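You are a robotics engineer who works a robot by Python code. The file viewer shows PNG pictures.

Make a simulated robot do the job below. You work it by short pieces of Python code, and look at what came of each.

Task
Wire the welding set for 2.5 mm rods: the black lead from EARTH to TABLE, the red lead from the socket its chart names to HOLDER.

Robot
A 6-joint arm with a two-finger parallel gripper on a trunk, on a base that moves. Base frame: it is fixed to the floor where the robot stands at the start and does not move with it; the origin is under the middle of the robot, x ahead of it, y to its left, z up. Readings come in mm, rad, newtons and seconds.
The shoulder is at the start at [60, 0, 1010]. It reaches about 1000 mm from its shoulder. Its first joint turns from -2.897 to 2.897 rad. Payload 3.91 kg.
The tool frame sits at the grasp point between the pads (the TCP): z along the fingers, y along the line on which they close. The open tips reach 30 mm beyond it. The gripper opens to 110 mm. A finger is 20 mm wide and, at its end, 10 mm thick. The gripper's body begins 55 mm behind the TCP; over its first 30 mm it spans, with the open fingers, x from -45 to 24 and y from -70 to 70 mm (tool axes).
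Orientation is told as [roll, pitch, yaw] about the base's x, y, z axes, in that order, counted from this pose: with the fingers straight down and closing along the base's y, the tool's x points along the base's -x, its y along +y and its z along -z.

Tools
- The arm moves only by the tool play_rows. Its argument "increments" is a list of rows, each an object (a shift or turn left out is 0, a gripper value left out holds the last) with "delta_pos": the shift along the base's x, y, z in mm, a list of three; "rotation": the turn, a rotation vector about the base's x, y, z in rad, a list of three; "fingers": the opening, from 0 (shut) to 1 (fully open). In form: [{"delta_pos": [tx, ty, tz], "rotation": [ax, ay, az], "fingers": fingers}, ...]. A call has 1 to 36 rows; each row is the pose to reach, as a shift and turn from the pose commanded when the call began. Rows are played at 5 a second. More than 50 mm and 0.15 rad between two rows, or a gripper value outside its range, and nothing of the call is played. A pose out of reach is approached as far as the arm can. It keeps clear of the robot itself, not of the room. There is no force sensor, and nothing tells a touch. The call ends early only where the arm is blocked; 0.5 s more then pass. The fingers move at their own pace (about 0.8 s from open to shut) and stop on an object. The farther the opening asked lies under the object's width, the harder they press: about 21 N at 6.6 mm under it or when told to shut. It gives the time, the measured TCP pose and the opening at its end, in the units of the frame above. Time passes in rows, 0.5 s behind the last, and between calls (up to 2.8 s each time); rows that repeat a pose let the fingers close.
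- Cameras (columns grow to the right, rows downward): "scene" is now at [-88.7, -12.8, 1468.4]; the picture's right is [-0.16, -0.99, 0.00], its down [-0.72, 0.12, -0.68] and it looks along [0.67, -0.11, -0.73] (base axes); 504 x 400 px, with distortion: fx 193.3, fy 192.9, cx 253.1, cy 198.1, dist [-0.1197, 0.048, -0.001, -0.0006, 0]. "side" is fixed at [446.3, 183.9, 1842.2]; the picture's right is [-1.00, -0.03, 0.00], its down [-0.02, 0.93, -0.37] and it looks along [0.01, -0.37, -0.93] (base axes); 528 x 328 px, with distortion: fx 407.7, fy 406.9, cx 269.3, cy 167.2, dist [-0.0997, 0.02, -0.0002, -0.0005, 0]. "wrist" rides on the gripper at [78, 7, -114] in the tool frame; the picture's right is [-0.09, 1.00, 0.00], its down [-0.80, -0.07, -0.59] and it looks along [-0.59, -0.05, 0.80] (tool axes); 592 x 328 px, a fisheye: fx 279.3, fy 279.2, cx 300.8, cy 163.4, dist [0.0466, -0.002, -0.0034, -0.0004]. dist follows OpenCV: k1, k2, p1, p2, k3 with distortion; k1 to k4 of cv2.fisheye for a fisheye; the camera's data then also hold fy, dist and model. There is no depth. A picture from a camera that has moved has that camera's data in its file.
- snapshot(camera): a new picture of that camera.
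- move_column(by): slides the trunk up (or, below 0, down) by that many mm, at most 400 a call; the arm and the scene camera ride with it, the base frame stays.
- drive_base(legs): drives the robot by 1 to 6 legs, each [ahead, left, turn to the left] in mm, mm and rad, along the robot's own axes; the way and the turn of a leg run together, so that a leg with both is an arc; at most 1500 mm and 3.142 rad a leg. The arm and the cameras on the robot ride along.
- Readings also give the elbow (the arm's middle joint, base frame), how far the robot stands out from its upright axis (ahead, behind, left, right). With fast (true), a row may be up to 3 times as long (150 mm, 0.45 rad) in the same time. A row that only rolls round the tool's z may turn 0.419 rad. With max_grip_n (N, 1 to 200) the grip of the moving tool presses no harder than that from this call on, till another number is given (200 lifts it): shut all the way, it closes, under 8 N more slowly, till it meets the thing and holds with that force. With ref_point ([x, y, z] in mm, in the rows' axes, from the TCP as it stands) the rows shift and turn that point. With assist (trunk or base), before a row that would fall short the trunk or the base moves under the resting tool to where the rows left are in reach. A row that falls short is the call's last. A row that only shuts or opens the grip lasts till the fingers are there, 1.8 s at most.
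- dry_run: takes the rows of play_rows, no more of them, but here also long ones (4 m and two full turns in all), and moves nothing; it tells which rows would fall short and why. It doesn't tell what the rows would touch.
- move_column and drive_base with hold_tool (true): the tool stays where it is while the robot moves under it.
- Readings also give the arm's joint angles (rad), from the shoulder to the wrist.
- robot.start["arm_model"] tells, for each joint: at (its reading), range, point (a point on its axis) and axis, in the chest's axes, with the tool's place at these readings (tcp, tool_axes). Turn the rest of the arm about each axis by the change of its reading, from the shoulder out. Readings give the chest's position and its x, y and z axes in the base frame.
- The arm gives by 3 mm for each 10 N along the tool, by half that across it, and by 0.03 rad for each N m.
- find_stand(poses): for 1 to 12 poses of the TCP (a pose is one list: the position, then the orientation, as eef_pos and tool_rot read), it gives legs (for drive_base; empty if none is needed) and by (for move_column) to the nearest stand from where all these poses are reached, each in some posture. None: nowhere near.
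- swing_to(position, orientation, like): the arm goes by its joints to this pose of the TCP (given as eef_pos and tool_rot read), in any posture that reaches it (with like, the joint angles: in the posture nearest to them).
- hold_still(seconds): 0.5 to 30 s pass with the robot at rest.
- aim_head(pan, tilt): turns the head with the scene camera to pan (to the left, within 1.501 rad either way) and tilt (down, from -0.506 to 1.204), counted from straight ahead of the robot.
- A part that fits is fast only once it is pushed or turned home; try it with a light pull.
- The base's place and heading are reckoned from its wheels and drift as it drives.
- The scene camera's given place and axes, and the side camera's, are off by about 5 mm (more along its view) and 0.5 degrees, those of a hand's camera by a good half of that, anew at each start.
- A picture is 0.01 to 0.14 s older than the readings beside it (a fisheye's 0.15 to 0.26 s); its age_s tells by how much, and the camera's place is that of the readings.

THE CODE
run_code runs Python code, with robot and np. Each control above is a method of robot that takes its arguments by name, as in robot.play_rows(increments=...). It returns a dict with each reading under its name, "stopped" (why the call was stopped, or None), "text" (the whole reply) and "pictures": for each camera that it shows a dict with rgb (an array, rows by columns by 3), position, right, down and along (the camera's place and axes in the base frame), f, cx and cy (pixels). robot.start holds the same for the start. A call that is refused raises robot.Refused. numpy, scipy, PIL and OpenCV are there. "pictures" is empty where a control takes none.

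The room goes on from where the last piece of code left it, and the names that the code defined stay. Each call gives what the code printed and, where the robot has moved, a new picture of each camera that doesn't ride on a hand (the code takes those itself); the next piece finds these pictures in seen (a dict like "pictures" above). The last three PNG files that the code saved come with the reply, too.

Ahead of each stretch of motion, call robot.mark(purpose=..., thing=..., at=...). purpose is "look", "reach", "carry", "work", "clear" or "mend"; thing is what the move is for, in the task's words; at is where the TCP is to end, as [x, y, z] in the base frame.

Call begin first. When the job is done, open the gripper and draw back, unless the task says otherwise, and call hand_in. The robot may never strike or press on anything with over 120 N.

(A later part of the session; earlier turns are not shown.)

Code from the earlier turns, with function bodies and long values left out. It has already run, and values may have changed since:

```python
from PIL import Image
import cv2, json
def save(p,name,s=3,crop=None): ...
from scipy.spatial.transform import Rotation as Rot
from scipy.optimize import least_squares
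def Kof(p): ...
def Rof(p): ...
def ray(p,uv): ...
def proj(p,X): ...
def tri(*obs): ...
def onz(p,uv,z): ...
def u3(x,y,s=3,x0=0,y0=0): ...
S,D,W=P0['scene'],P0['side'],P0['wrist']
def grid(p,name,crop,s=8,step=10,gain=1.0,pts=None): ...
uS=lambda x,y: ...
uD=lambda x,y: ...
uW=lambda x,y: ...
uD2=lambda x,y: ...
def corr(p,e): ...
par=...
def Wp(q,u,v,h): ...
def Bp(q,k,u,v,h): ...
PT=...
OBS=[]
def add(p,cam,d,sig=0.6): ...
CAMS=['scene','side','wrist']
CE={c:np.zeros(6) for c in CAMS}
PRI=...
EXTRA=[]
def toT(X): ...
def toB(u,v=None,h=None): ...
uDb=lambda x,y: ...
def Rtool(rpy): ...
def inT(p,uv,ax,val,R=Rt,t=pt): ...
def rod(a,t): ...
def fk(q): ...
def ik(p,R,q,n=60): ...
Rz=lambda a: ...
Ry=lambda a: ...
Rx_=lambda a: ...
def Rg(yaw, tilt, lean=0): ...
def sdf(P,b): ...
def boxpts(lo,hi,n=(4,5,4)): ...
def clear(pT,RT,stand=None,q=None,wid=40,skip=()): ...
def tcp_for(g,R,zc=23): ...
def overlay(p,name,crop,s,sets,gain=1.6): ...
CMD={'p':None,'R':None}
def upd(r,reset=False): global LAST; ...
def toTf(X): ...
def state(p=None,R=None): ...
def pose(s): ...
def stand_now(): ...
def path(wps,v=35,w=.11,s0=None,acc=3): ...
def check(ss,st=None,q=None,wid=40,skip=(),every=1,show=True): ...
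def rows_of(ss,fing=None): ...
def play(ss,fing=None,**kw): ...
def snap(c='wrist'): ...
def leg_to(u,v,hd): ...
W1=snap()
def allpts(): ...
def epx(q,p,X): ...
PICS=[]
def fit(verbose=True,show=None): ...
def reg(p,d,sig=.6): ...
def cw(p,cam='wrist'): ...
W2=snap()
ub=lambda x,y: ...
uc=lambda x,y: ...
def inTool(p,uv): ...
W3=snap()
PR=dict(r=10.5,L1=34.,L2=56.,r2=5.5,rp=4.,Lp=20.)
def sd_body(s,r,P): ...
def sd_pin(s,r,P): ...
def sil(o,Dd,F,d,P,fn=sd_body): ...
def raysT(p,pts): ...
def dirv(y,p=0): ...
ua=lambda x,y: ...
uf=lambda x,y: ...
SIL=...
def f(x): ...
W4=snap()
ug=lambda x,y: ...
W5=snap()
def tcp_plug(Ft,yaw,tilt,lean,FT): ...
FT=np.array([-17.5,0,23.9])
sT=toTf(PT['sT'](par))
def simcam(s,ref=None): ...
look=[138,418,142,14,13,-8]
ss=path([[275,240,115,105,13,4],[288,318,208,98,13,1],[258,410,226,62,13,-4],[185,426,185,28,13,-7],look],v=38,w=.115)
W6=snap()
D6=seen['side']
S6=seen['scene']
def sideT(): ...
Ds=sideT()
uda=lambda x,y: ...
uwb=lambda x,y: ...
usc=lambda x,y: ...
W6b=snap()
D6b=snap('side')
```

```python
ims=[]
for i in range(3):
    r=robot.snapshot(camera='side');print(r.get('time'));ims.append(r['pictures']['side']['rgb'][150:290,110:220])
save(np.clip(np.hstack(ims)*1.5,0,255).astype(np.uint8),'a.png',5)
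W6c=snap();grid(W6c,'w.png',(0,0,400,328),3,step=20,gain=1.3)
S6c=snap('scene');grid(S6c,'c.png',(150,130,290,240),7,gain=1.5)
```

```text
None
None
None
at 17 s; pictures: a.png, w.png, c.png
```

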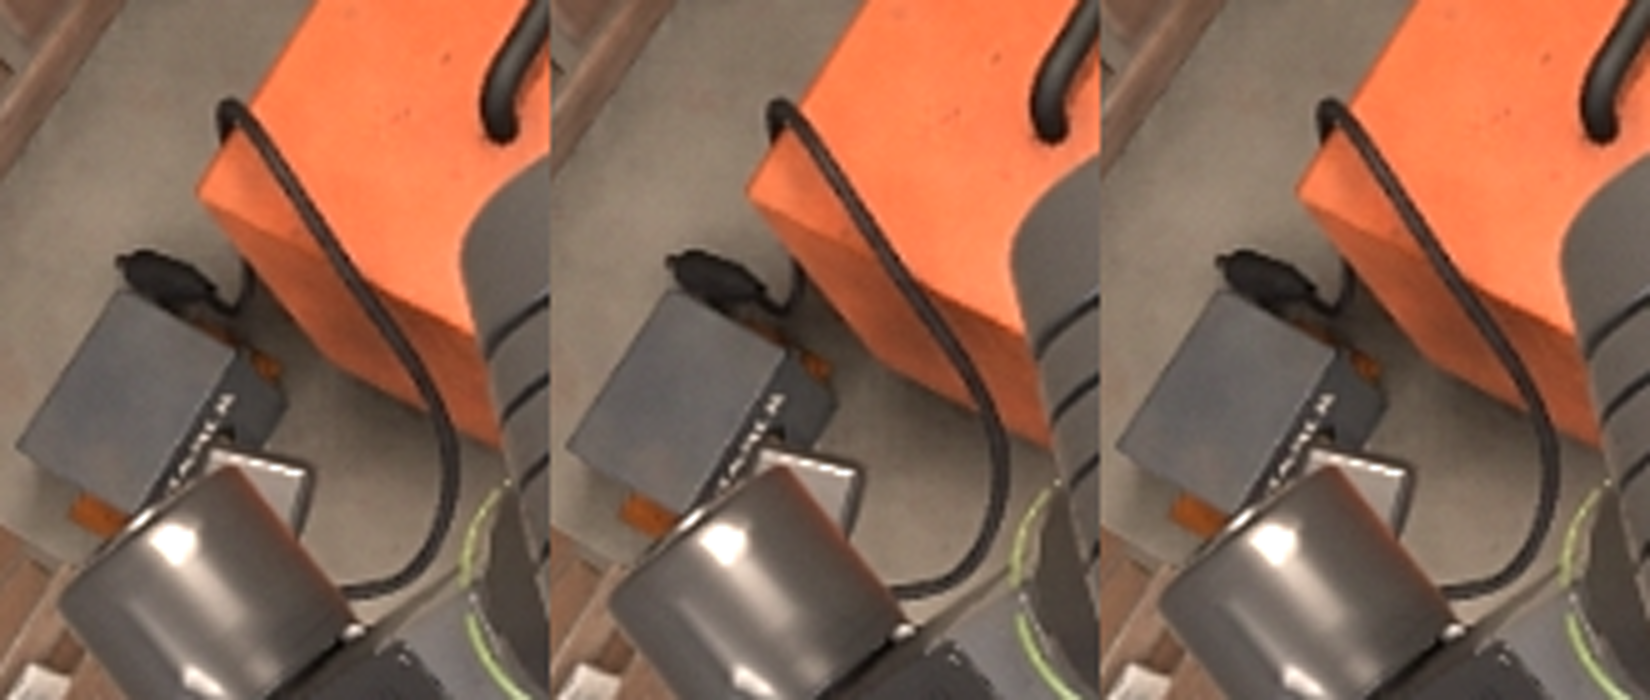

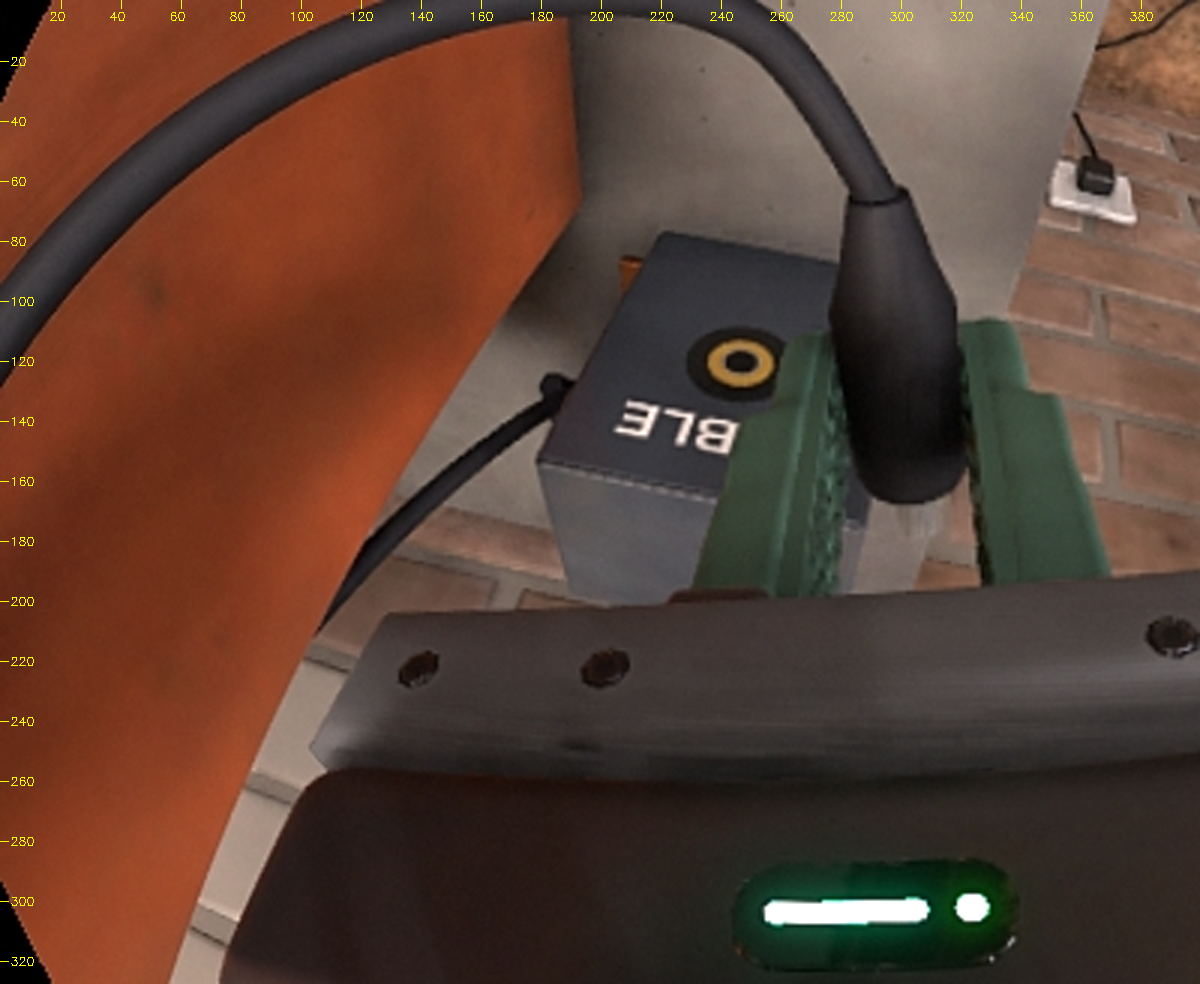

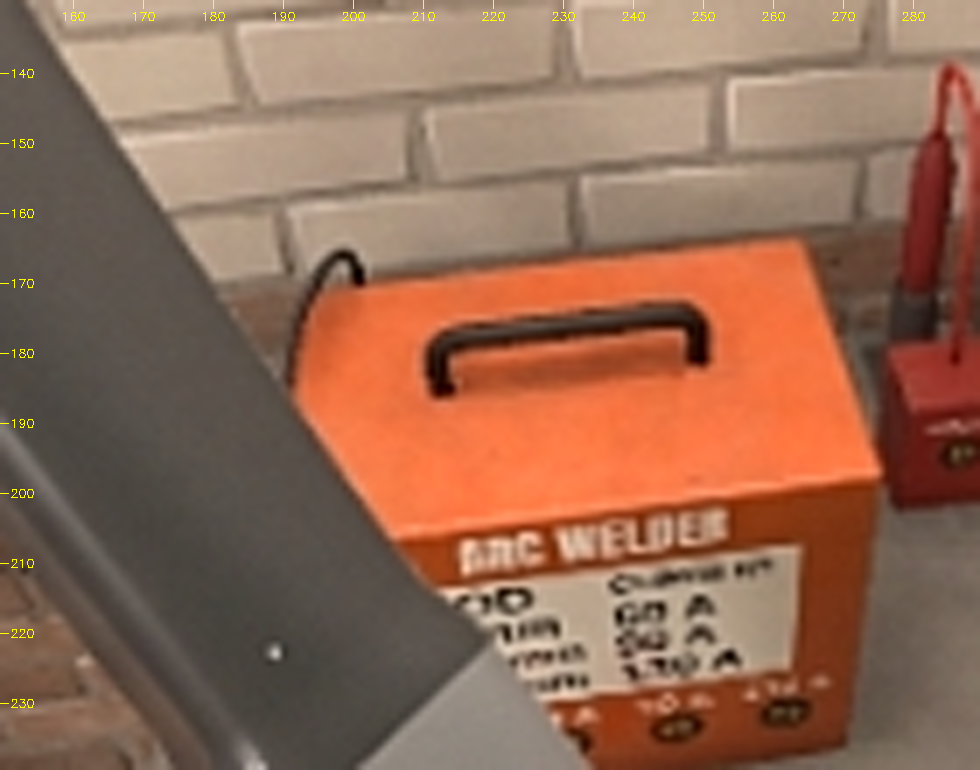

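```python
def gold(p,c,rad=18,thr=None,show=None):
    im=p['rgb'].astype(float);s=6;x0,y0=int(c[0]-rad),int(c[1]-rad)
    a=cv2.resize(im[y0:y0+2*rad,x0:x0+2*rad],None,fx=s,fy=s,interpolation=cv2.INTER_CUBIC);g=(a[...,0]+a[...,1])/2
    m=((g>(thr or (np.percentile(g[(a[...,0]>a[...,2]*1.5)&(a[...,1]>a[...,2]*1.3)&(a[...,1]>.6*a[...,0])],80)+np.percentile(g,3))/2))).astype(np.uint8)
    cs,h=cv2.findContours(m,cv2.RETR_CCOMP,cv2.CHAIN_APPROX_NONE);ctr=(rad*s,rad*s)
    out=[(cv2.contourArea(k),(k[:,0,:]+.5)/s-.5+[x0,y0]) for k in cs if len(k)>20 and cv2.pointPolygonTest(k,ctr,False)>0]
    return [k for _,k in sorted(out,key=lambda t:-t[0])]
def onu(p,uvs,u):
    o,Dd=raysT(p,uvs);return o+Dd*((u-o[0])/Dd[:,0])[:,None]
def circ(P):
    so=least_squares(lambda x:np.hypot(P[:,1]-x[0],P[:,2]-x[1])-x[2],[P[:,1].mean(),P[:,2].mean(),8],loss='soft_l1',f_scale=.3);return so.x.round(2),so.fun.std().round(2)
cs=gold(W6c,(246.5,120.5),16)
for k in cs: print(k.mean(0),circ(onu(W6c,k[::4],par['Tu']-.5)))
uh=lambda x,y:u3(x,y,7,170,40)
PT['sT']=lambda q:Bp(q,'T',-.3,0,q['Th'])
reg(W6,dict(wBLb=uh(168,188),TFRb=uh(351,257),TFRt=uh(63,797),TFLt=uh(830,950)),.7);reg(W6,dict(sT=cs[0].mean(0)),.3)
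fit(show=['ox','oy','zt','th','Tu','Tv','Th','TH','TD','Tw','Tth'])
for k in cs: print(k.mean(0),circ(onu(W6,k[::4],par['Tu']-.3)))
def raysTool(p,pts):
    c=corr(p,CE['wrist']);return p['Rt'].T@(c['position']-p['tcp']),np.array([p['Rt'].T@ray(c,u)[1] for u in pts])
def dtool(t,y=0): t,y=np.radians([t,y]);return np.array([-np.cos(t)*np.cos(y),np.sin(y),np.sin(t)*np.cos(y)])
def inhand(sets,x0=(-18,0,24,13,0),prior=None):
    RS_=[(raysTool(p,b),raysTool(p,n) if n else None) for p,b,n in sets]
    def f(x):
        F=x[:3];d=dtool(x[3],x[4]);r=[]
        for b,n in RS_:
            r+=list(sil(*b,F,d,PR)/.3)
            if n: r+=list(sil(*n,F,d,PR,sd_pin)/.4)
        if prior: r+=list(prior(F,d,x))
        return np.array(r)
    so=least_squares(f,np.array(x0,float)+1e-2,loss='soft_l1',x_scale=1,diff_step=None,jac=lambda x:np.array([(f(x+e*.2)-f(x-e*.2))/.4 for e in np.eye(5)]).T)
    print('in hand',so.x.round(1),'sd',np.sqrt(np.diag(np.linalg.inv(so.jac.T@so.jac))).round(1),'rms',so.fun.std().round(2));return so.x
ui=lambda x,y:u3(x,y,6,220,20)
b6=[uh(*a) for a in [(783,220),(772,320),(755,410),(744,465),(757,540),(792,730),(812,820),(845,868),(890,892),(935,897),(1000,885),(1045,850),(1064,800),(1043,450),(1030,400),(985,300),(950,220),(912,153)]]
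p5=[ui(*a) for a in [(466,895),(474,940),(515,968),(553,940),(556,900)]]
IH=inhand([(W6,b6,None),(W5,[ui(*a) for a in [(440,878),(480,888),(560,878),(592,470)]],p5)])
```

```text
[246.41561845 120.62578616] (array([371.81,  61.3 ,   9.54]), np.float64(0.14))
[246.5503992  120.23702595] (array([371.81,  60.99,   4.92]), np.float64(0.12))
{'ox': (385.4, 2.0), 'oy': (-260.4, 2.1), 'zt': (804.8, 2.5), 'th': (-0.433, 0.004), 'Tu': (204.4, 1.2), 'Tv': (371.2, 1.6), 'Th': (58.2, 0.8), 'Tw': (44.2, 0.3), 'TH': (107.4, 0.9), 'TD': (67.6, 0.7), 'Tth': (-0.004, 0.005)}
[-0.1522  1.9255 -0.1499 -0.0054  0.0018  0.0015] [1.1122 1.9767 1.9548 0.0025 0.0025 0.0029]
rms 0.6905286207804759
48 wrist tFL [ 0.3 -2. ]
[246.41561845 120.62578616] (array([370.98,  57.98,   9.6 ]), np.float64(0.13))
[246.5503992  120.23702595] (array([370.98,  57.66,   4.95]), np.float64(0.12))
in hand [-18.5   1.   17.8  12.9  -0.1] sd [0.7 0.2 0.9 1.1 0.3] rms 1.49
at 17 s; pictures: none, as the robot has not moved
```

```python
from scipy.ndimage import map_coordinates
def refine(p,pts,ctr,rng=2.5):
    # snap hand-picked outline points to the strongest dark-to-light edge along the outward normal
    g=p['rgb'].astype(float).mean(2);out=[]
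    for q,n in zip(pts,ctr):
        t=np.linspace(-rng,rng,51);tn=np.array([-n[1],n[0]])
        v=np.mean([map_coordinates(g,[q[1]+t*n[1]+k*tn[1],q[0]+t*n[0]+k*tn[0]],order=3) for k in(-.7,0,.7)],0);gr=np.gradient(v,t);i=np.argmax(gr)
        out.append((np.array(q)+t[i]*n,gr[i],0<i<50))
    return out
def silT(pc,pts,F,d,P,fn=sd_body):
    o=np.array(pc['position']);Dd=np.array([ray(pc,u)[1] for u in pts]);return sil(o,Dd,F,d,P,fn)
for p in (W4,W5): reg(p,{})
par.update(fu=275.,fv=312.,fh=4.,Nu=260.8,Nv=258.2,Ny=105.9,Mu=303.3,Mv=268.4,My=101.6,Gu=261.,Gv=259.,Gy=105.5,pr=11.,pL1=36.6,pL2=59.2,pr2=4.7,prp=4.5,pLp=18.3,eb=.3)
PT['fl']=lambda q:Wp(q,q['fu'],q['fv'],q['fh'])
reg(W2,dict(fl=u3(660,857,11,240,0)),.5);reg(W3,dict(fl=uf(407,881)),.5);reg(W4,dict(fl=ug(433,987)),.5)
def camrays(p,pts):
    R=Rof(p);return np.array([R.T@ray(p,u)[1] for u in pts])
PLG=[]
for k,c in (('near','N'),('far','M')):
    for p,b,n in SIL[k]: PLG.append((p,c,camrays(p,b),camrays(p,n) if n else None))
PLG.append((W5,'G',camrays(W5,b6),camrays(W5,p5)))
def sil2(o,Dd,F,d,P,fn=sd_body):
    t0=(F-d*20-o)@Dd.T;T=t0[:,None]+np.linspace(-50,50,201)[None];X=o+Dd[:,None,:]*T[...,None]-F
    s=-(X@d);r=np.linalg.norm(X+s[...,None]*d,axis=-1);return fn(s,r,P).min(1),t0
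PE={}
def plugres(q,ce):
    P=dict(r=q['pr'],L1=q['pL1'],L2=q['pL2'],r2=q['pr2'],rp=q['prp'],Lp=q['pLp']);r=[q['eb']/.5]
    for p,c,b,n in PLG:
        pc=corr(p,ce['wrist']+PE.get(id(p),p['e']));R=Rof(pc);F=epx(q,p,Wp(q,q[c+'u'],q[c+'v'],q['pr']));d=Rz(q['th'])@dirv(q[c+'y'])
        s,t=sil2(pc['position'],b@R.T,F,d,P);r+=list((s/t*279+q['eb'])/.8)
        if n is not None:
            s,t=sil2(pc['position'],n@R.T,F,d,P,sd_pin);r+=list((s/t*279)/1.)
    return r
import inspect
EXTRA[:]=[plugres]
def fit(verbose=True,show=None,nfev=25):
    ks=list(par); n=len(ks); x0=np.r_[[par[k] for k in ks],np.concatenate([CE[c] for c in CAMS]),np.concatenate([p['e'] for p in PICS])].astype(float)
    def unp(x): return dict(zip(ks,x[:n])),{c:x[n+6*i:n+6*i+6] for i,c in enumerate(CAMS)},{id(p):x[n+18+6*i:n+24+6*i] for i,p in enumerate(PICS)}
    G={}
    for i,o in enumerate(OBS): G.setdefault(id(o[0]),[]).append(i)
    def res(x):
        q,ce,pe=unp(x);PE.clear();PE.update(pe); r=np.zeros((len(OBS),2)); X={k:PT[k](q) for k in {o[2] for o in OBS}}
        for g,I in G.items():
            p,cam=OBS[I[0]][:2];pc=corr(p,ce[cam]+pe.get(g,0))
            r[I]=(proj(pc,[epx(q,p,X[OBS[i][2]]) for i in I]).reshape(-1,2)-np.array([OBS[i][3] for i in I]))/np.array([OBS[i][4] for i in I])[:,None]
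        r=list(r.ravel())
        for c in CAMS: r+=list(ce[c]/PRI[c])
        for e in pe.values(): r+=list(e/np.array([.5,.5,.5,.0015,.0015,.0015]))
        r+=[(q['rp']-q['pr'])/.5,q['Tth']/.005,q['Hth']/.005,(q['Th']-q['hs'])/2,(q['Hh']-q['Th'])/1]
        for k in ks:
            if k[0]=='e' and k[1].isdigit(): r.append(q[k]/(.01 if k[-1]=='t' else 8))
        for f in EXTRA: r+=list(np.atleast_1d(f(q,ce)))
        return np.r_[r,(x-x0)[:n]/3000]
    so=least_squares(res,x0,loss='soft_l1',f_scale=1.5,x_scale='jac',max_nfev=nfev); q,ce,pe=unp(so.x); par.update(q); CE.update(ce)
    for p in PICS: p['e']=pe[id(p)]
    sd=np.sqrt(np.diag(np.linalg.inv(so.jac.T@so.jac)))
    if verbose:
        print({k:(round(float(par[k]),3 if 'th' in k or k[-1]=='t' and k!='zt' else 1),round(float(sd[i]),3 if 'th' in k else 1)) for i,k in enumerate(ks) if show is None or k in show}); print(CE['wrist'].round(4),sd[n+12:n+18].round(4))
        r=res(so.x); print('rms',np.sqrt(np.mean(r[:2*len(OBS)]**2)))
        for i,o in enumerate(OBS):
            e=r[2*i:2*i+2]
            if np.abs(e).max()>2.5: print(i,o[1],o[2],(e*o[4]).round(1))
import time;t=time.time()
fit(show=['zt','th','Tu','Tv','Th','hs','fh','pr','pL1','pL2','pr2','prp','pLp','eb','Gu','Gv','Gy'],nfev=12);print(time.time()-t)
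def tool_of(p,X):
    # a point seen in picture p, in the tool frame (through the camera, without that picture's reading noise)
    a=cw(p);b=corr(p,CE['wrist']);return p['Rt'].T@(b['position']+Rof(b)@Rof(a).T@(X-a['position'])-p['tcp'])
Fg=toB(par['Gu'],par['Gv'],par['pr']);dg=Rz(par['th'])@dirv(par['Gy'])
FT=tool_of(W5,Fg);dT=(tool_of(W5,Fg+dg*10)-FT)/10;print(FT.round(2),dT.round(3),np.degrees(np.arcsin(dT[1:])))
PR.update(r=par['pr'],L1=par['pL1'],L2=par['pL2'],r2=par['pr2'],rp=par['prp'],Lp=par['pLp'])
print([p['e'].round(3) for p in PICS])
```

```text
{'zt': (805.1, 2.4), 'th': (-0.433, 0.004), 'hs': (56.8, 1.3), 'Tu': (204.3, 1.1), 'Tv': (370.9, 1.5), 'Th': (58.0, 0.8), 'fh': (-6.7, 1.9), 'Gu': (259.6, 1.4), 'Gv': (259.3, 1.9), 'Gy': (105.8, 0.3), 'pr': (10.7, 0.2), 'pL1': (36.8, 1.0), 'pL2': (61.0, 1.0), 'pr2': (4.5, 0.4), 'prp': (4.5, 0.2), 'pLp': (19.3, 0.7), 'eb': (0.3, 0.3)}
[-0.0992  1.9764  0.1754 -0.0054  0.0016  0.0009] [1.0325 1.9564 1.838  0.0024 0.0024 0.0028]
rms 0.6819117632767469
48 wrist tFL [ 0.3 -2. ]
7.646242141723633
[-19.47   0.48  21.21] [-0.976  0.002  0.219] [ 0.09378186 12.64845396]
[array([ 0.039,  0.077,  0.095, -0.001,  0.   ,  0.   ]), array([ 0.014,  0.113, -0.061, -0.   ,  0.   , -0.   ]), array([-0.468, -0.119, -0.084,  0.   , -0.001, -0.   ]), array([ 0.724,  0.97 , -0.057, -0.001,  0.001,  0.   ]), array([-0.02 , -0.256,  0.004,  0.   ,  0.   ,  0.   ]), array([-0.112,  0.139, -0.316, -0.   , -0.   , -0.   ]), array([-0.053, -0.573,  0.471,  0.001, -0.   , -0.   ])]
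at 17 s; pictures: none, as the robot has not moved
```

```python
for p in (W,W1,W2,W3,W4,W5,W6,W6b,W6c):
    print((p['Rt'].T@(p['position']-p['tcp'])).round(2),Rot.from_matrix(p['Rt'].T@Rof(p)).as_rotvec().round(4),p['age_s'],p['position'])
print(robot.snapshot(camera='wrist').keys())
```

```text
[  78.29    5.69 -114.48] [-0.4809 -0.5246  1.5971] 0.212 [ 328.1  170.1 1301.5]
[  80.14    7.35 -114.13] [-0.4816 -0.5272  1.5956] 0.227 [ 507.6   48.  1405.9]
[  77.98    6.58 -116.36] [-0.4838 -0.5245  1.5939] 0.211 [ 698.2 -281.6 1118.2]
[  77.38    5.94 -113.4 ] [-0.4806 -0.5275  1.5958] 0.209 [ 707.4 -273.3  981. ]
[  78.55    6.3  -115.59] [-0.4818 -0.5305  1.5987] 0.207 [ 711.3 -258.1  928.1]
[  77.56    7.24 -114.05] [-0.4826 -0.525   1.5978] 0.206 [ 711.1 -256.7  927.5]
[  76.49    8.07 -114.83] [-0.4815 -0.5295  1.5932] 0.22 [ 587.8  100.1 1036.9]
[  76.75    8.33 -114.82] [-0.4815 -0.5297  1.5927] 0.229 [ 587.6  100.4 1036.8]
[  76.75    8.33 -114.82] [-0.4815 -0.5297  1.5927] 0.229 [ 587.6  100.4 1036.8]
dict_keys(['stopped', 'text', 'taken', 'pictures'])
at 17 s; pictures: none, as the robot has not moved
```

```python
M0p=np.array([77.8,6.9,-114.4]);M0R=Rot.from_rotvec([-.4818,-.5269,1.5957]).as_matrix()
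def fuse(p):
    if 'raw' in p: return p
    p['raw']=(np.array(p['position']),Rof(p));pos=(p['position']+p['tcp']+p['Rt']@M0p)/2
    R=Rot.from_matrix([Rof(p),p['Rt']@M0R]).mean().as_matrix();p['position']=pos;p['right'],p['down'],p['along']=R.T
    p['Rt']=R@M0R.T;p['tcp']=pos-p['Rt']@M0p;return p
for p in (W,W1,W2,W3,W4,W5,W6,W6b,W6c): fuse(p)
_snap=snap
def snap(c='wrist'):
    p=_snap(c);return fuse(p) if c=='wrist' else p
SIGP={id(W2):1.5,id(W3):1.5,id(W4):1.2}
src=None
def fit(verbose=True,show=None,nfev=14):
    ks=list(par); n=len(ks); x0=np.r_[[par[k] for k in ks],np.concatenate([CE[c] for c in CAMS]),np.concatenate([p['e'] for p in PICS])].astype(float)
    def unp(x): return dict(zip(ks,x[:n])),{c:x[n+6*i:n+6*i+6] for i,c in enumerate(CAMS)},{id(p):x[n+18+6*i:n+24+6*i] for i,p in enumerate(PICS)}
    G={}
    for i,o in enumerate(OBS): G.setdefault(id(o[0]),[]).append(i)
    def res(x):
        q,ce,pe=unp(x);PE.clear();PE.update(pe); r=np.zeros((len(OBS),2)); X={k:PT[k](q) for k in {o[2] for o in OBS}}
        for g,I in G.items():
            p,cam=OBS[I[0]][:2];pc=corr(p,ce[cam]+pe.get(g,0))
            r[I]=(proj(pc,[epx(q,p,X[OBS[i][2]]) for i in I]).reshape(-1,2)-np.array([OBS[i][3] for i in I]))/np.array([OBS[i][4] for i in I])[:,None]
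        r=list(r.ravel())
        for c in CAMS: r+=list(ce[c]/PRI[c])
        for g,e in pe.items(): s=SIGP.get(g,.6);r+=list(e/np.array([s,s,s,.003*s,.003*s,.003*s]))
        r+=[(q['rp']-q['pr'])/.5,q['Tth']/.005,q['Hth']/.005,(q['Th']-q['hs'])/2,(q['Hh']-q['Th'])/1,(q['fh']-3)/1.5]
        for k in ks:
            if k[0]=='e' and k[1].isdigit(): r.append(q[k]/(.01 if k[-1]=='t' else 8))
        for f in EXTRA: r+=list(np.atleast_1d(f(q,ce)))
        return np.r_[r,(x-x0)[:n]/3000]
    so=least_squares(res,x0,loss='soft_l1',f_scale=1.5,x_scale='jac',max_nfev=nfev); q,ce,pe=unp(so.x); par.update(q); CE.update(ce)
    for p in PICS: p['e']=pe[id(p)]
    sd=np.sqrt(np.diag(np.linalg.inv(so.jac.T@so.jac)))
    if verbose:
        print({k:(round(float(par[k]),3 if 'th' in k or k[-1]=='t' and k!='zt' else 1),round(float(sd[i]),3 if 'th' in k else 1)) for i,k in enumerate(ks) if show is None or k in show}); print(CE['wrist'].round(4),sd[n+12:n+18].round(4))
        r=res(so.x); print('rms',np.sqrt(np.mean(r[:2*len(OBS)]**2)))
        for i,o in enumerate(OBS):
            e=r[2*i:2*i+2]
            if np.abs(e).max()>2.5: print(i,o[1],o[2],(e*o[4]).round(1))
ub=lambda x,y:u3(x,y,8,200,70)
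TIPS=[(W,uW(1024,592),-54.9,1),(W,u3(392,415,4,300,0),54.9,1),(W2,ub(490,338),-21,1),(W2,ub(1108,292),21,1),(W,uW(1068,722),-54.9,-1),(W,u3(380,530,4,300,0),54.9,-1),(W2,ub(528,565),-21,-1),(W2,ub(1106,515),21,-1),(W3,uf(347,647),-16.5,1),(W3,uf(773,607),16.5,1)]
par.update(tx=9.6,tz=27.,tg=.8)
MC=dict(W);MC['position']=M0p;MC['right'],MC['down'],MC['along']=M0R.T
def tipres(q,ce):
    pc=corr(MC,ce['wrist']);X=[[sx*q['tx'],y+np.sign(y)*q['tg'],q['tz']] for p,uv,y,sx in TIPS]
    r=list(((proj(pc,X)-np.array([t[1] for t in TIPS]))/1.).ravel())
    a=corr(W5,ce['wrist']+PE[id(W5)]);low=a['position']+Rof(a)@Rof(pc).T@(np.array([q['tx'],-18,q['tz']])-pc['position'])
    global LOW;LOW=low[2]-q['zt'];return r+[min(LOW-.3,0)/.5]
EXTRA[:]=[plugres,tipres]
fit(show=['zt','th','Tu','Tv','Th','hs','fh','pr','pL1','pL2','pr2','prp','pLp','eb','Gu','Gv','Gy','tx','tz','tg']);print('low',LOW)
Fg=toB(par['Gu'],par['Gv'],par['pr']);dg=Rz(par['th'])@dirv(par['Gy'])
FT=tool_of(W5,Fg);dT=(tool_of(W5,Fg+dg*10)-FT)/10;print(FT.round(2),dT.round(3),np.degrees(np.arcsin(dT[1:])))
PR.update(r=par['pr'],L1=par['pL1'],L2=par['pL2'],r2=par['pr2'],rp=par['prp'],Lp=par['pLp'])
print([p['e'][:3].round(1) for p in PICS])
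```

```text
{'zt': (804.8, 2.2), 'th': (-0.433, 0.004), 'hs': (56.9, 1.3), 'Tu': (204.3, 1.1), 'Tv': (370.7, 1.4), 'Th': (57.9, 0.8), 'fh': (-3.6, 2.0), 'Gu': (259.8, 1.3), 'Gv': (259.6, 2.0), 'Gy': (105.8, 0.4), 'pr': (10.9, 0.2), 'pL1': (36.7, 1.0), 'pL2': (61.1, 1.2), 'pr2': (4.6, 0.5), 'prp': (4.6, 0.2), 'pLp': (19.6, 0.7), 'eb': (0.5, 0.3), 'tx': (9.2, 0.2), 'tz': (24.6, 2.4), 'tg': (0.4, 0.3)}
[-0.1944  2.0614  0.3212 -0.0045  0.0015  0.0006] [0.4417 1.4031 1.8639 0.0025 0.0024 0.0024]
rms 0.6905222243801808
48 wrist tFL [ 0.3 -2. ]
low 0.14095244006682606
[-19.59  -0.14  21.28] [-0.976  0.003  0.219] [ 0.15587621 12.63204789]
[array([ 0. , -0.2,  0. ]), array([-0. ,  0.1, -0. ]), array([-0.5,  0.1, -0.8]), array([ 0.7,  1.5, -0.7]), array([0.2, 0.1, 0.2]), array([-0.1,  0.6, -1.9]), array([ 0. , -0.5,  0.3])]
at 17 s; pictures: none, as the robot has not moved
```

```python
EXTRA[:]=[plugres,tipres,lambda q,ce:(q['tz']-28.5)/1.5]
fit(show=['zt','th','Tu','Tv','Th','hs','pr','pLp','tz']);
Fg=toB(par['Gu'],par['Gv'],par['pr']);dg=Rz(par['th'])@dirv(par['Gy'])
FT=tool_of(W5,Fg);dT=(tool_of(W5,Fg+dg*10)-FT)/10;print(FT.round(2),np.degrees(np.arcsin(dT[1:])))
PR.update(r=par['pr'],L1=par['pL1'],L2=par['pL2'],r2=par['pr2'],rp=par['prp'],Lp=par['pLp'])
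sT=toTf(PT['sT'](par));print(sT)
pre=tcp_plug(sT+[-PR['Lp']-7,0,0],0,12.7,-8,FT);print(pre)
ss=path([pre+[-10,8,14,3,0,0],pre],v=25,w=.08,acc=2);check(ss,wid=21)
play(ss)
```

```text
{'zt': (802.4, 1.4), 'th': (-0.431, 0.004), 'hs': (56.9, 1.3), 'Tu': (204.4, 1.1), 'Tv': (371.0, 1.4), 'Th': (58.1, 0.8), 'pr': (11.0, 0.2), 'pLp': (19.9, 0.8), 'tz': (27.3, 1.4)}
[-0.2986  0.6868  1.8727 -0.0036  0.0022 -0.0001] [0.4486 0.8944 1.5102 0.0024 0.0025 0.0024]
rms 0.7075680939866309
48 wrist tFL [ 0.3 -2.1]
[-19.58  -0.13  23.87] [ 0.21895604 12.64334862]
[204.07667461 370.95236092  58.07371892]
[152.84595507 373.72265701  76.8514861    0.          12.7         -8.        ]
0 [137. 412. 133.  12.  13.  -8.] [-0.75  0.81  1.77 -0.51  0.49  0.96]  {}
1 [138. 399. 117.   9.  13.  -8.] [-0.73  0.84  1.79 -0.56  0.46  1.05]  {}
2 [141. 388. 100.   5.  13.  -8.] [-0.7   0.88  1.8  -0.61  0.43  1.14]  {}
3 [147. 378.  84.   2.  13.  -8.] [-0.68  0.92  1.79 -0.65  0.41  1.22]  {'body': (28, 'welder')}
4 [153. 374.  77.   0.  13.  -8.] [-0.66  0.94  1.78 -0.65  0.41  1.24]  {'body': (25, 'welder')}
min {'body': (25, 'welder', 4), 'cam': (71, 'welder', 3), 'neck': (53, 'welder', 4), 'fing': (35, 'TABLE', 4), 'fore': (74, 'welder', 4), 'wrist': (56, 'welder', 4)}
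t 18.2 stopped None state [151.9 373.4  78.2  -0.2  12.5  -8.1] err [-0.9 -0.3  1.4 -0.2 -0.2 -0.1] w 21.0 q [-0.665, 0.932, 0.0, 1.778, -0.646, 0.415, 1.241] chest [140.6, 30.5, 1115.1]
at 18 s; pictures: scene, side
```

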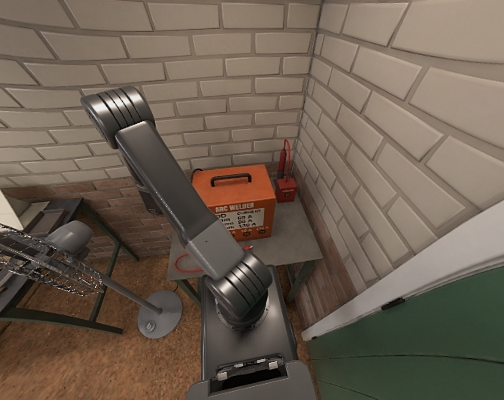

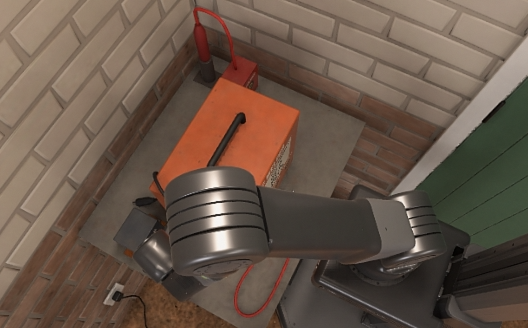

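```python
def ringpts(c,r,n=24): return np.array([toB(c+[0,r*np.cos(a),r*np.sin(a)]) for a in np.linspace(0,2*np.pi,n,endpoint=False)])
def plugpts(p,FT,dT):
    a=np.array([0,1.,0]);b=np.cross(dT,a);an=np.linspace(0,2*np.pi,16,endpoint=False)
    P=[FT+dT*s+r*(a*np.cos(t)+b*np.sin(t)) for s,r in((PR['Lp']-1,PR['rp']-.5),(-.5,PR['r']-.3),(-PR['L2'],PR['r2'])) for t in an]
    return proj(corr(MC,CE['wrist']),P)
W7=snap();D7=seen['side']
grid(W7,'a.png',(265,135,345,205),14,gain=1.5)
grid(W7,'b.png',(220,40,380,205),7,gain=1.5,pts=np.r_[proj(cw(W7),ringpts(sT,9.55)),plugpts(W7,FT,dT)])
grid(D7,'c.png',(100,140,240,310),6,gain=1.5)
```

```text
at 18 s; pictures: a.png, b.png, c.png
```

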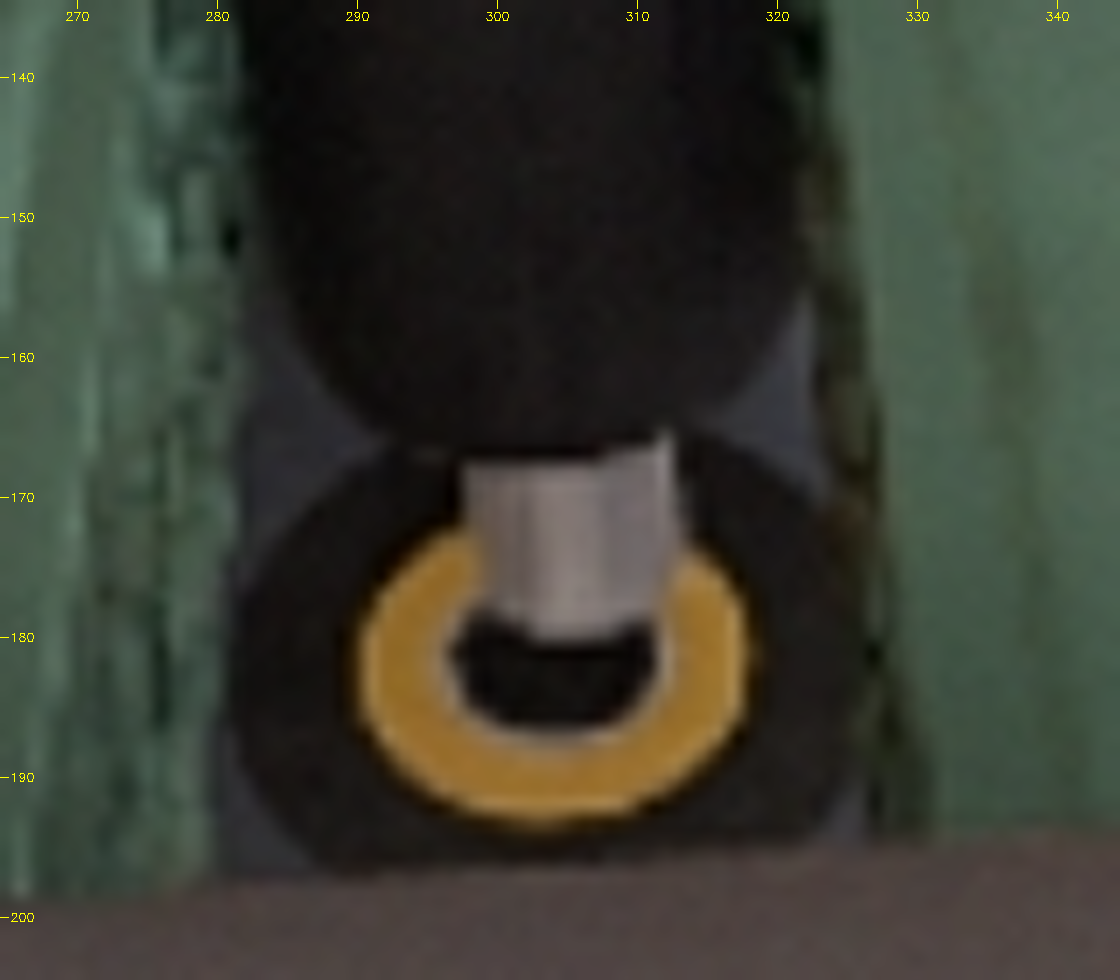

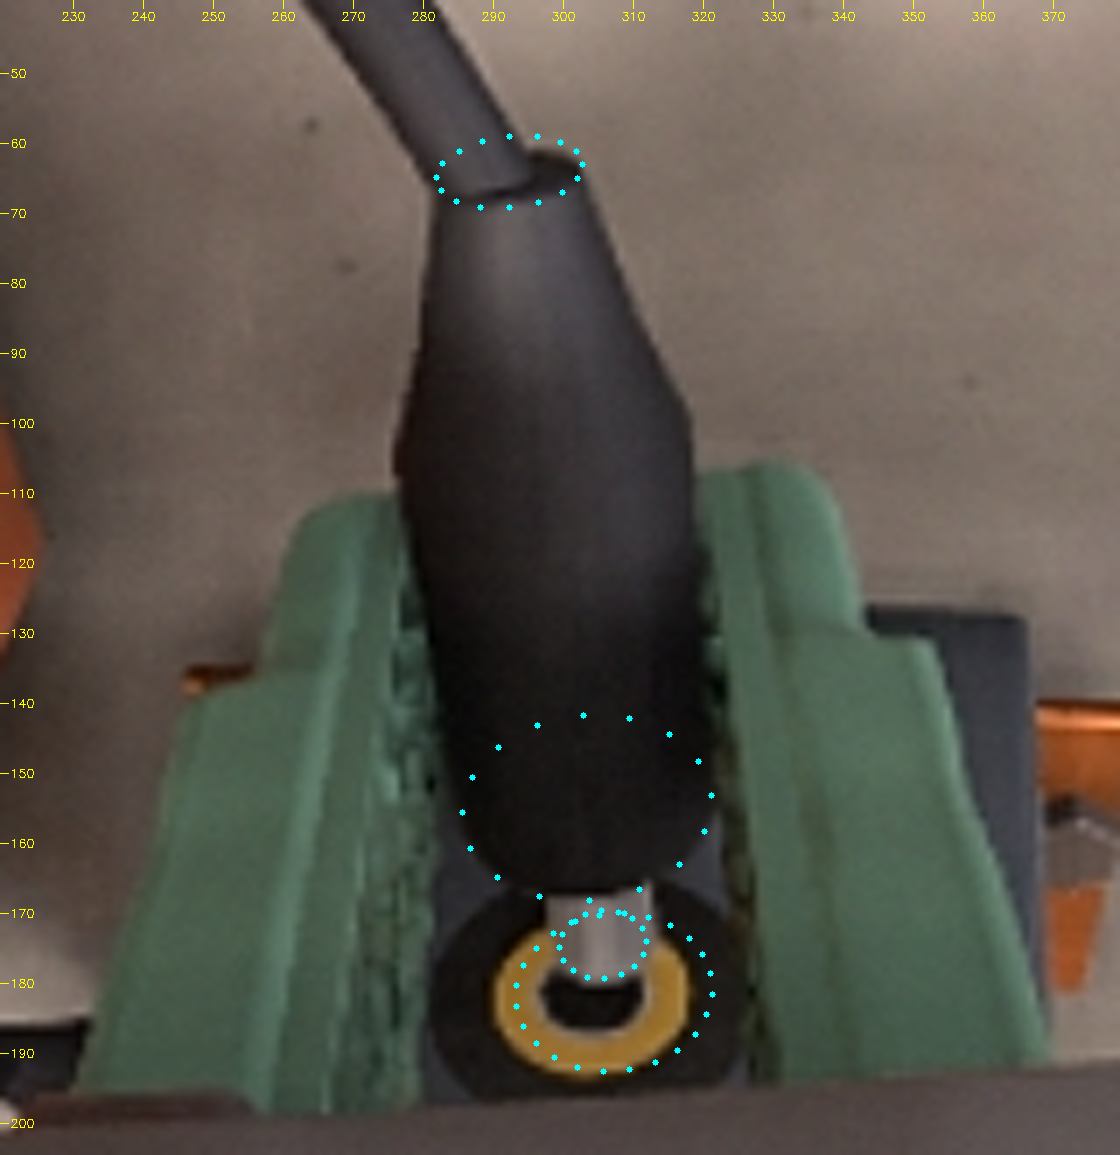

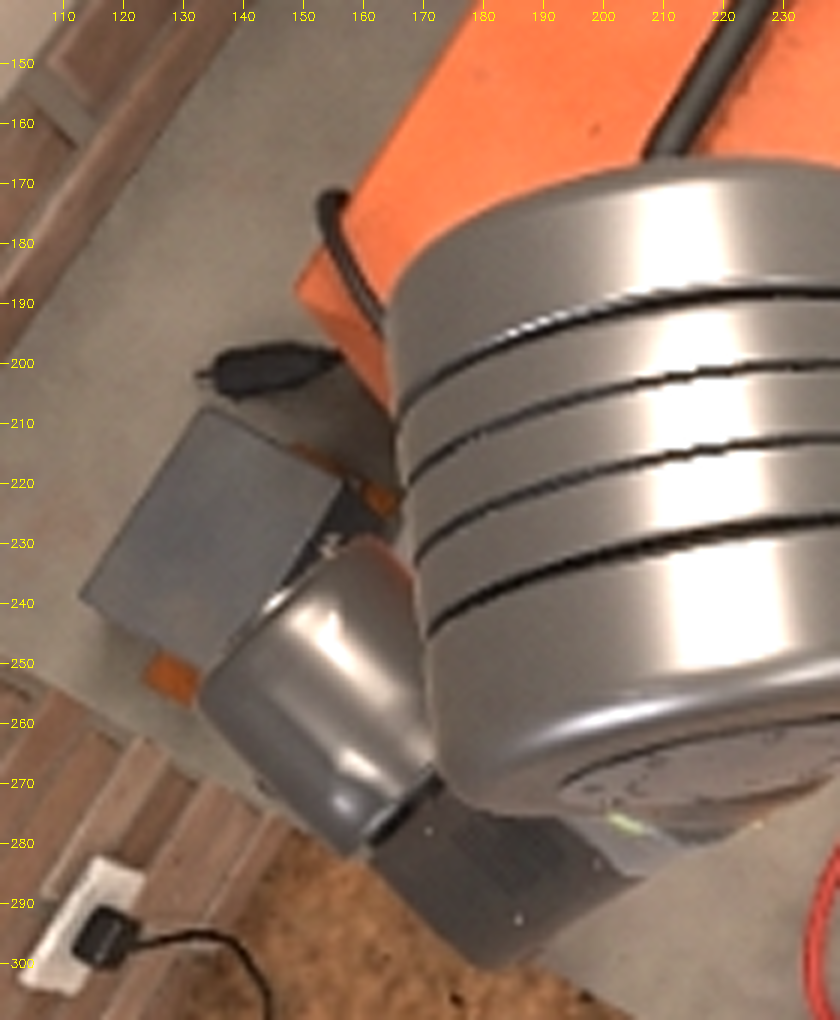

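```python
def ringfit(p,c0,uface,angles=range(0,360,10),R0=9.58,free=True,show=None):
    # edge points of the gold ring, searched radially in the panel's plane
    pc=cw(p);im=p['rgb'].astype(float);g=(im[...,0]+im[...,1])/2-.0*im[...,2];c=np.array(c0,float)
    for it in range(2):
        pts=[]
        for a in np.radians(list(angles)):
            rr=np.linspace(R0-2,R0+2,61);uv=proj(pc,[toB(c+[0,r*np.cos(a),r*np.sin(a)]) for r in rr])
            v=map_coordinates(g,[uv[:,1],uv[:,0]],order=3);gr=-np.gradient(v,rr);i=np.argmax(gr)
            j=max(i-12,0);col=[map_coordinates(im[...,k],[uv[j:j+1,1],uv[j:j+1,0]],order=1)[0] for k in range(3)]
            if 0<i<60 and gr[i]>20 and col[0]>1.4*col[2]: pts.append(uv[i])
        o,Dd=raysT(p,pts)
        def f(x):
            P=o+Dd*((x[0]-o[0])/Dd[:,0])[:,None];return np.r_[(np.hypot(P[:,1]-x[1],P[:,2]-x[2])-R0)/.15,(x[0]-uface)/(30 if free else .01)]
        so=least_squares(f,c,loss='soft_l1');c=so.x
    print('ring',c.round(2),len(pts),'rms',(so.fun[:-1].std()*.15).round(2),'px',proj(pc,toB(c)).round(1));return c
def guess(p,uv,u): return onu(p,[uv],u)[0]
def aim(p,c,FT,dT):
    s=state(p['tcp'],p['Rt']);R=Rg(*s[3:]);F=s[:3]+R@FT;d=R@dT;tip=F+d*PR['Lp']
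    print('tip',tip.round(1),'socket - tip',(c-tip).round(1),'plug yaw,pitch',np.degrees([np.arctan2(d[1],d[0]),np.arcsin(d[2])]).round(1));return c-tip
print('W6 check');ringfit(W6c,guess(W6c,(246.5,120.5),204),204)
c7=ringfit(W7,guess(W7,(304,182),204),204);e=aim(W7,c7,FT,dT)
c7=ringfit(W7,guess(W7,(304,182),204),204,free=False);e=aim(W7,c7,FT,dT)
uj=lambda x,y:u3(x,y,14,265,135)
print('pin px centre',np.mean([uj(463,480),uj(680,480)],0),np.mean([uj(480,590),uj(673,585)],0),'model',proj(corr(MC,CE['wrist']),[FT+dT*12,FT+dT*19]))
```

```text
W6 check
ring [202.86 370.67  59.27] 36 rms 0.21 px [246.5 120.4]
ring [205.27 368.63  57.78] 28 rms 0.15 px [304.  181.5]
tip [196.1 370.7  59.5] socket - tip [ 9.1 -2.1 -1.7] plug yaw,pitch [ 0.  -0.1]
ring [204.   368.87  58.65] 28 rms 0.15 px [304.1 181.4]
tip [196.1 370.7  59.5] socket - tip [ 7.9 -1.8 -0.8] plug yaw,pitch [ 0.  -0.1]
pin px centre [305.35714286 168.82142857] [305.71428571 176.5       ] model [[304.85269364 167.67116565]
 [305.67089723 174.51264959]]
at 18 s; pictures: none, as the robot has not moved
```

```python
sc=state(CMD['p'],CMD['R']);base=sc+[0,-1.9,-1.1,0,0,0]
robot.mark(purpose='work',thing='black lead into TABLE',at=toB(base[:3]+[29,0,0]).round().tolist())
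ss=[sc+[2,-1.5,-.9,0,0,0]]+[base+[x,0,0,0,0,0] for x in (4.5,7,9.5,12,14.5)]
play(ss)
_=snap();W8=snap();grid(W8,'b.png',(220,40,380,205),7,gain=1.5,pts=plugpts(W8,FT,dT))
```

```text
t 20.2 stopped None state [166.  370.6  75.9  -0.   12.7  -8.2] err [-1.4 -1.2  0.2 -0.  -0.  -0.2] w 21.0 q [-0.642, 0.948, 0.0, 1.742, -0.621, 0.428, 1.19] chest [140.6, 30.6, 1115.1]
at 20 s; pictures: scene, side, b.png
```

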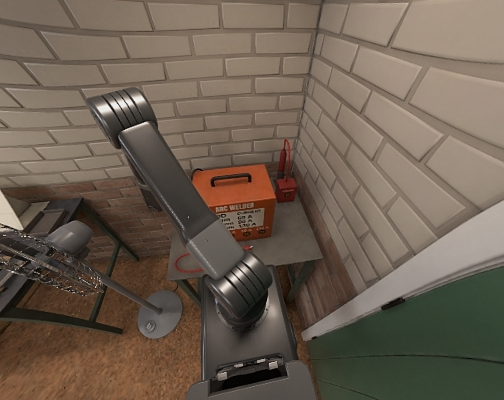

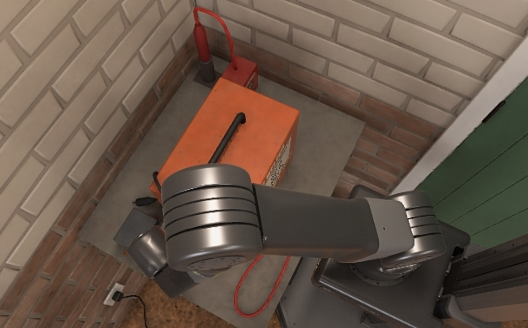

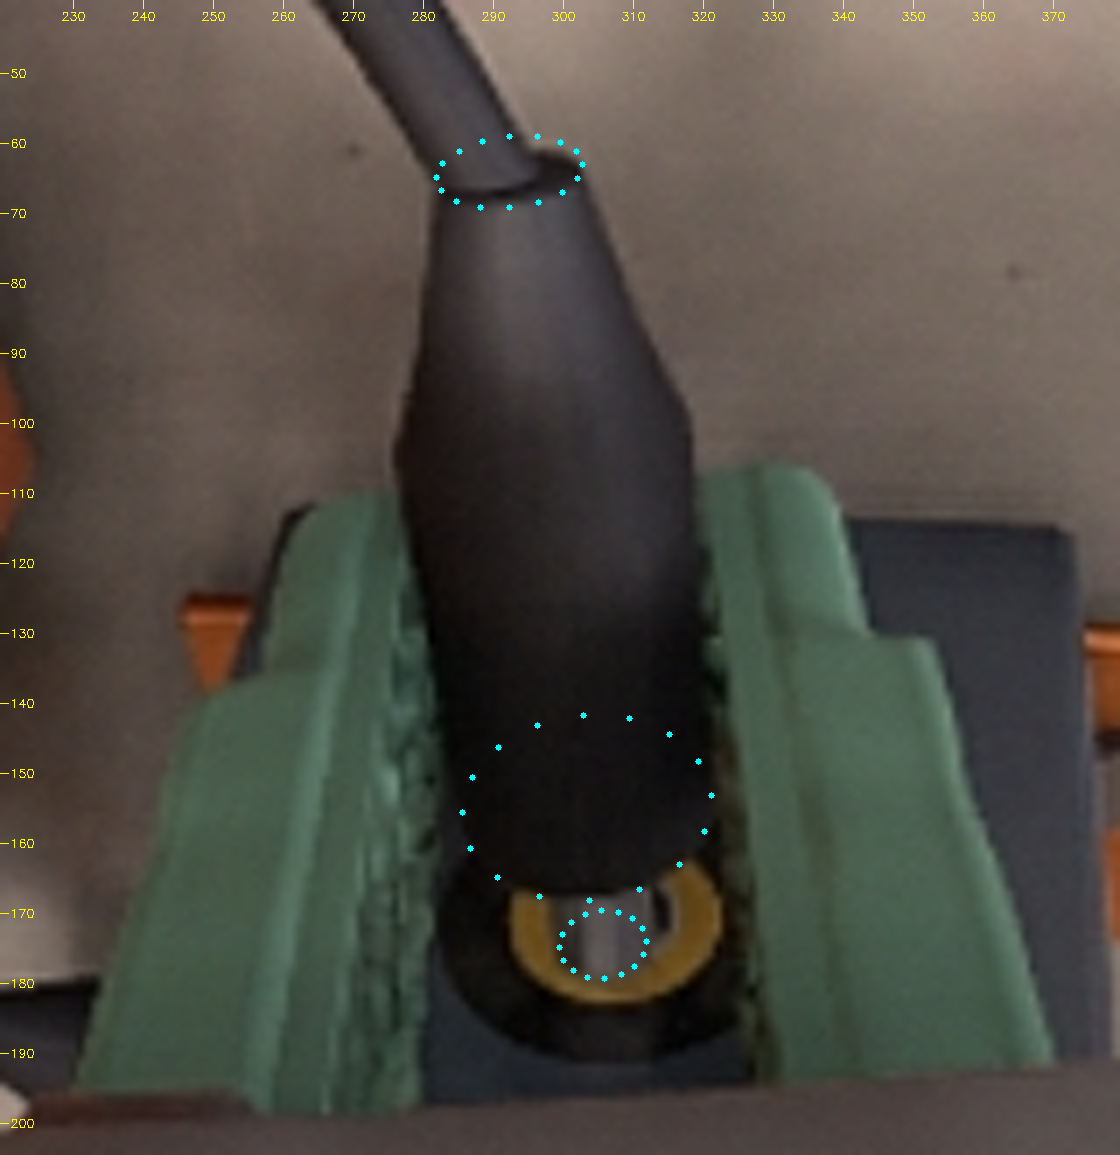

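```python
W8=snap();grid(W8,'a.png',(275,145,340,200),16,gain=2.2)
c8=ringfit(W8,guess(W8,(307.5,170.5),204),204,angles=range(-10,191,8));e=aim(W8,c8,FT,dT)
c8=ringfit(W8,guess(W8,(307.5,170.5),204),204,angles=range(-10,191,8),free=False);e=aim(W8,c8,FT,dT)
```

```text
ring [202.89 369.66  58.44] 26 rms 0.12 px [307.5 170.5]
tip [210.3 367.9  56.6] socket - tip [-7.4  1.8  1.9] plug yaw,pitch [ 0.2 -0. ]
ring [204.   369.49  57.63] 26 rms 0.13 px [307.4 170.6]
tip [210.3 367.9  56.6] socket - tip [-6.3  1.6  1. ] plug yaw,pitch [ 0.2 -0. ]
at 20 s; pictures: a.png
```

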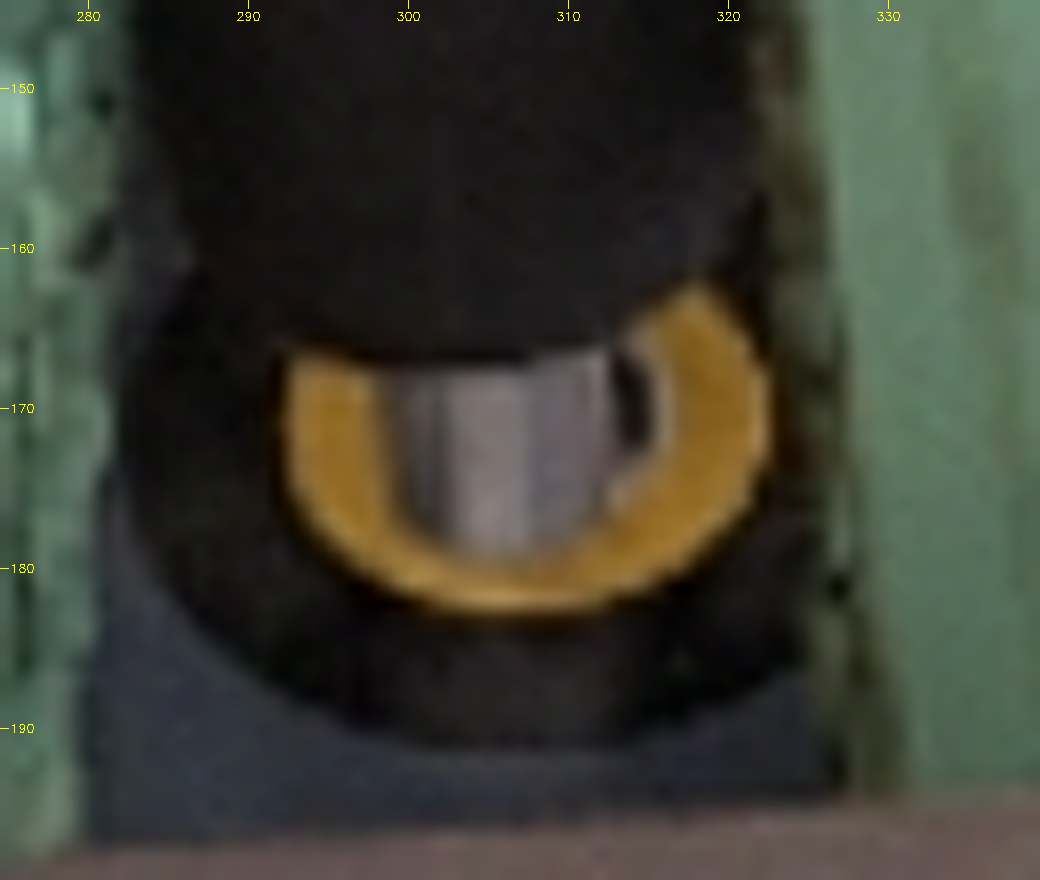

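```python
def crop(p,c,s=14,gain=2.2,gam=1):
    im=p['rgb'][c[1]:c[3],c[0]:c[2]].astype(float)/255;return cv2.resize((np.clip(im*gain,0,1)**gam*255).astype(np.uint8),None,fx=s,fy=s,interpolation=cv2.INTER_CUBIC)
def avg(n=4):
    ps=[snap() for _ in range(n)];p=ps[-1];p['rgb']=np.mean([q['rgb'] for q in ps],0).round().astype(np.uint8);return p
W8=avg()
c=(288,155,328,197);im=np.hstack([crop(W5,c,13,1.6),crop(W7,c,13,1.7),crop(W8,c,13,2.4)])
for y in (175,180): im[int((y-c[1]+.5)*13),::6]=(0,255,255)
Image.fromarray(im).save('a.png')
for p in (W5,W7,W8):
    print(p['rgb'][172:186,305,2], p['rgb'][171,294:318,2])
grid(W8,'b.png',(200,40,420,205),6,gain=2)
```

```text
[162 154 141 125 110  94  81 121 123  42  41  43  42  39] [ 53  50  48  45  77  75  67  66  60  59 131 173 138  63 170 199 141  43  51  38  36  39  41  39]
[76 77 78 80 82 82 82 76 50  7  8  9 11 10] [ 8  6  2  0 36 50 53 59 56 69 74 77 76 74 66 70 72 70 71 43 20 10 12 13]
[54 55 56 60 60 61 56 44 34 32 40 12 10 16] [24 19 20 23 21 23 27 35 34 47 54 55 55 54 48 48 48 45 44 26 10 20 44 25]
at 20 s; pictures: a.png, b.png
```

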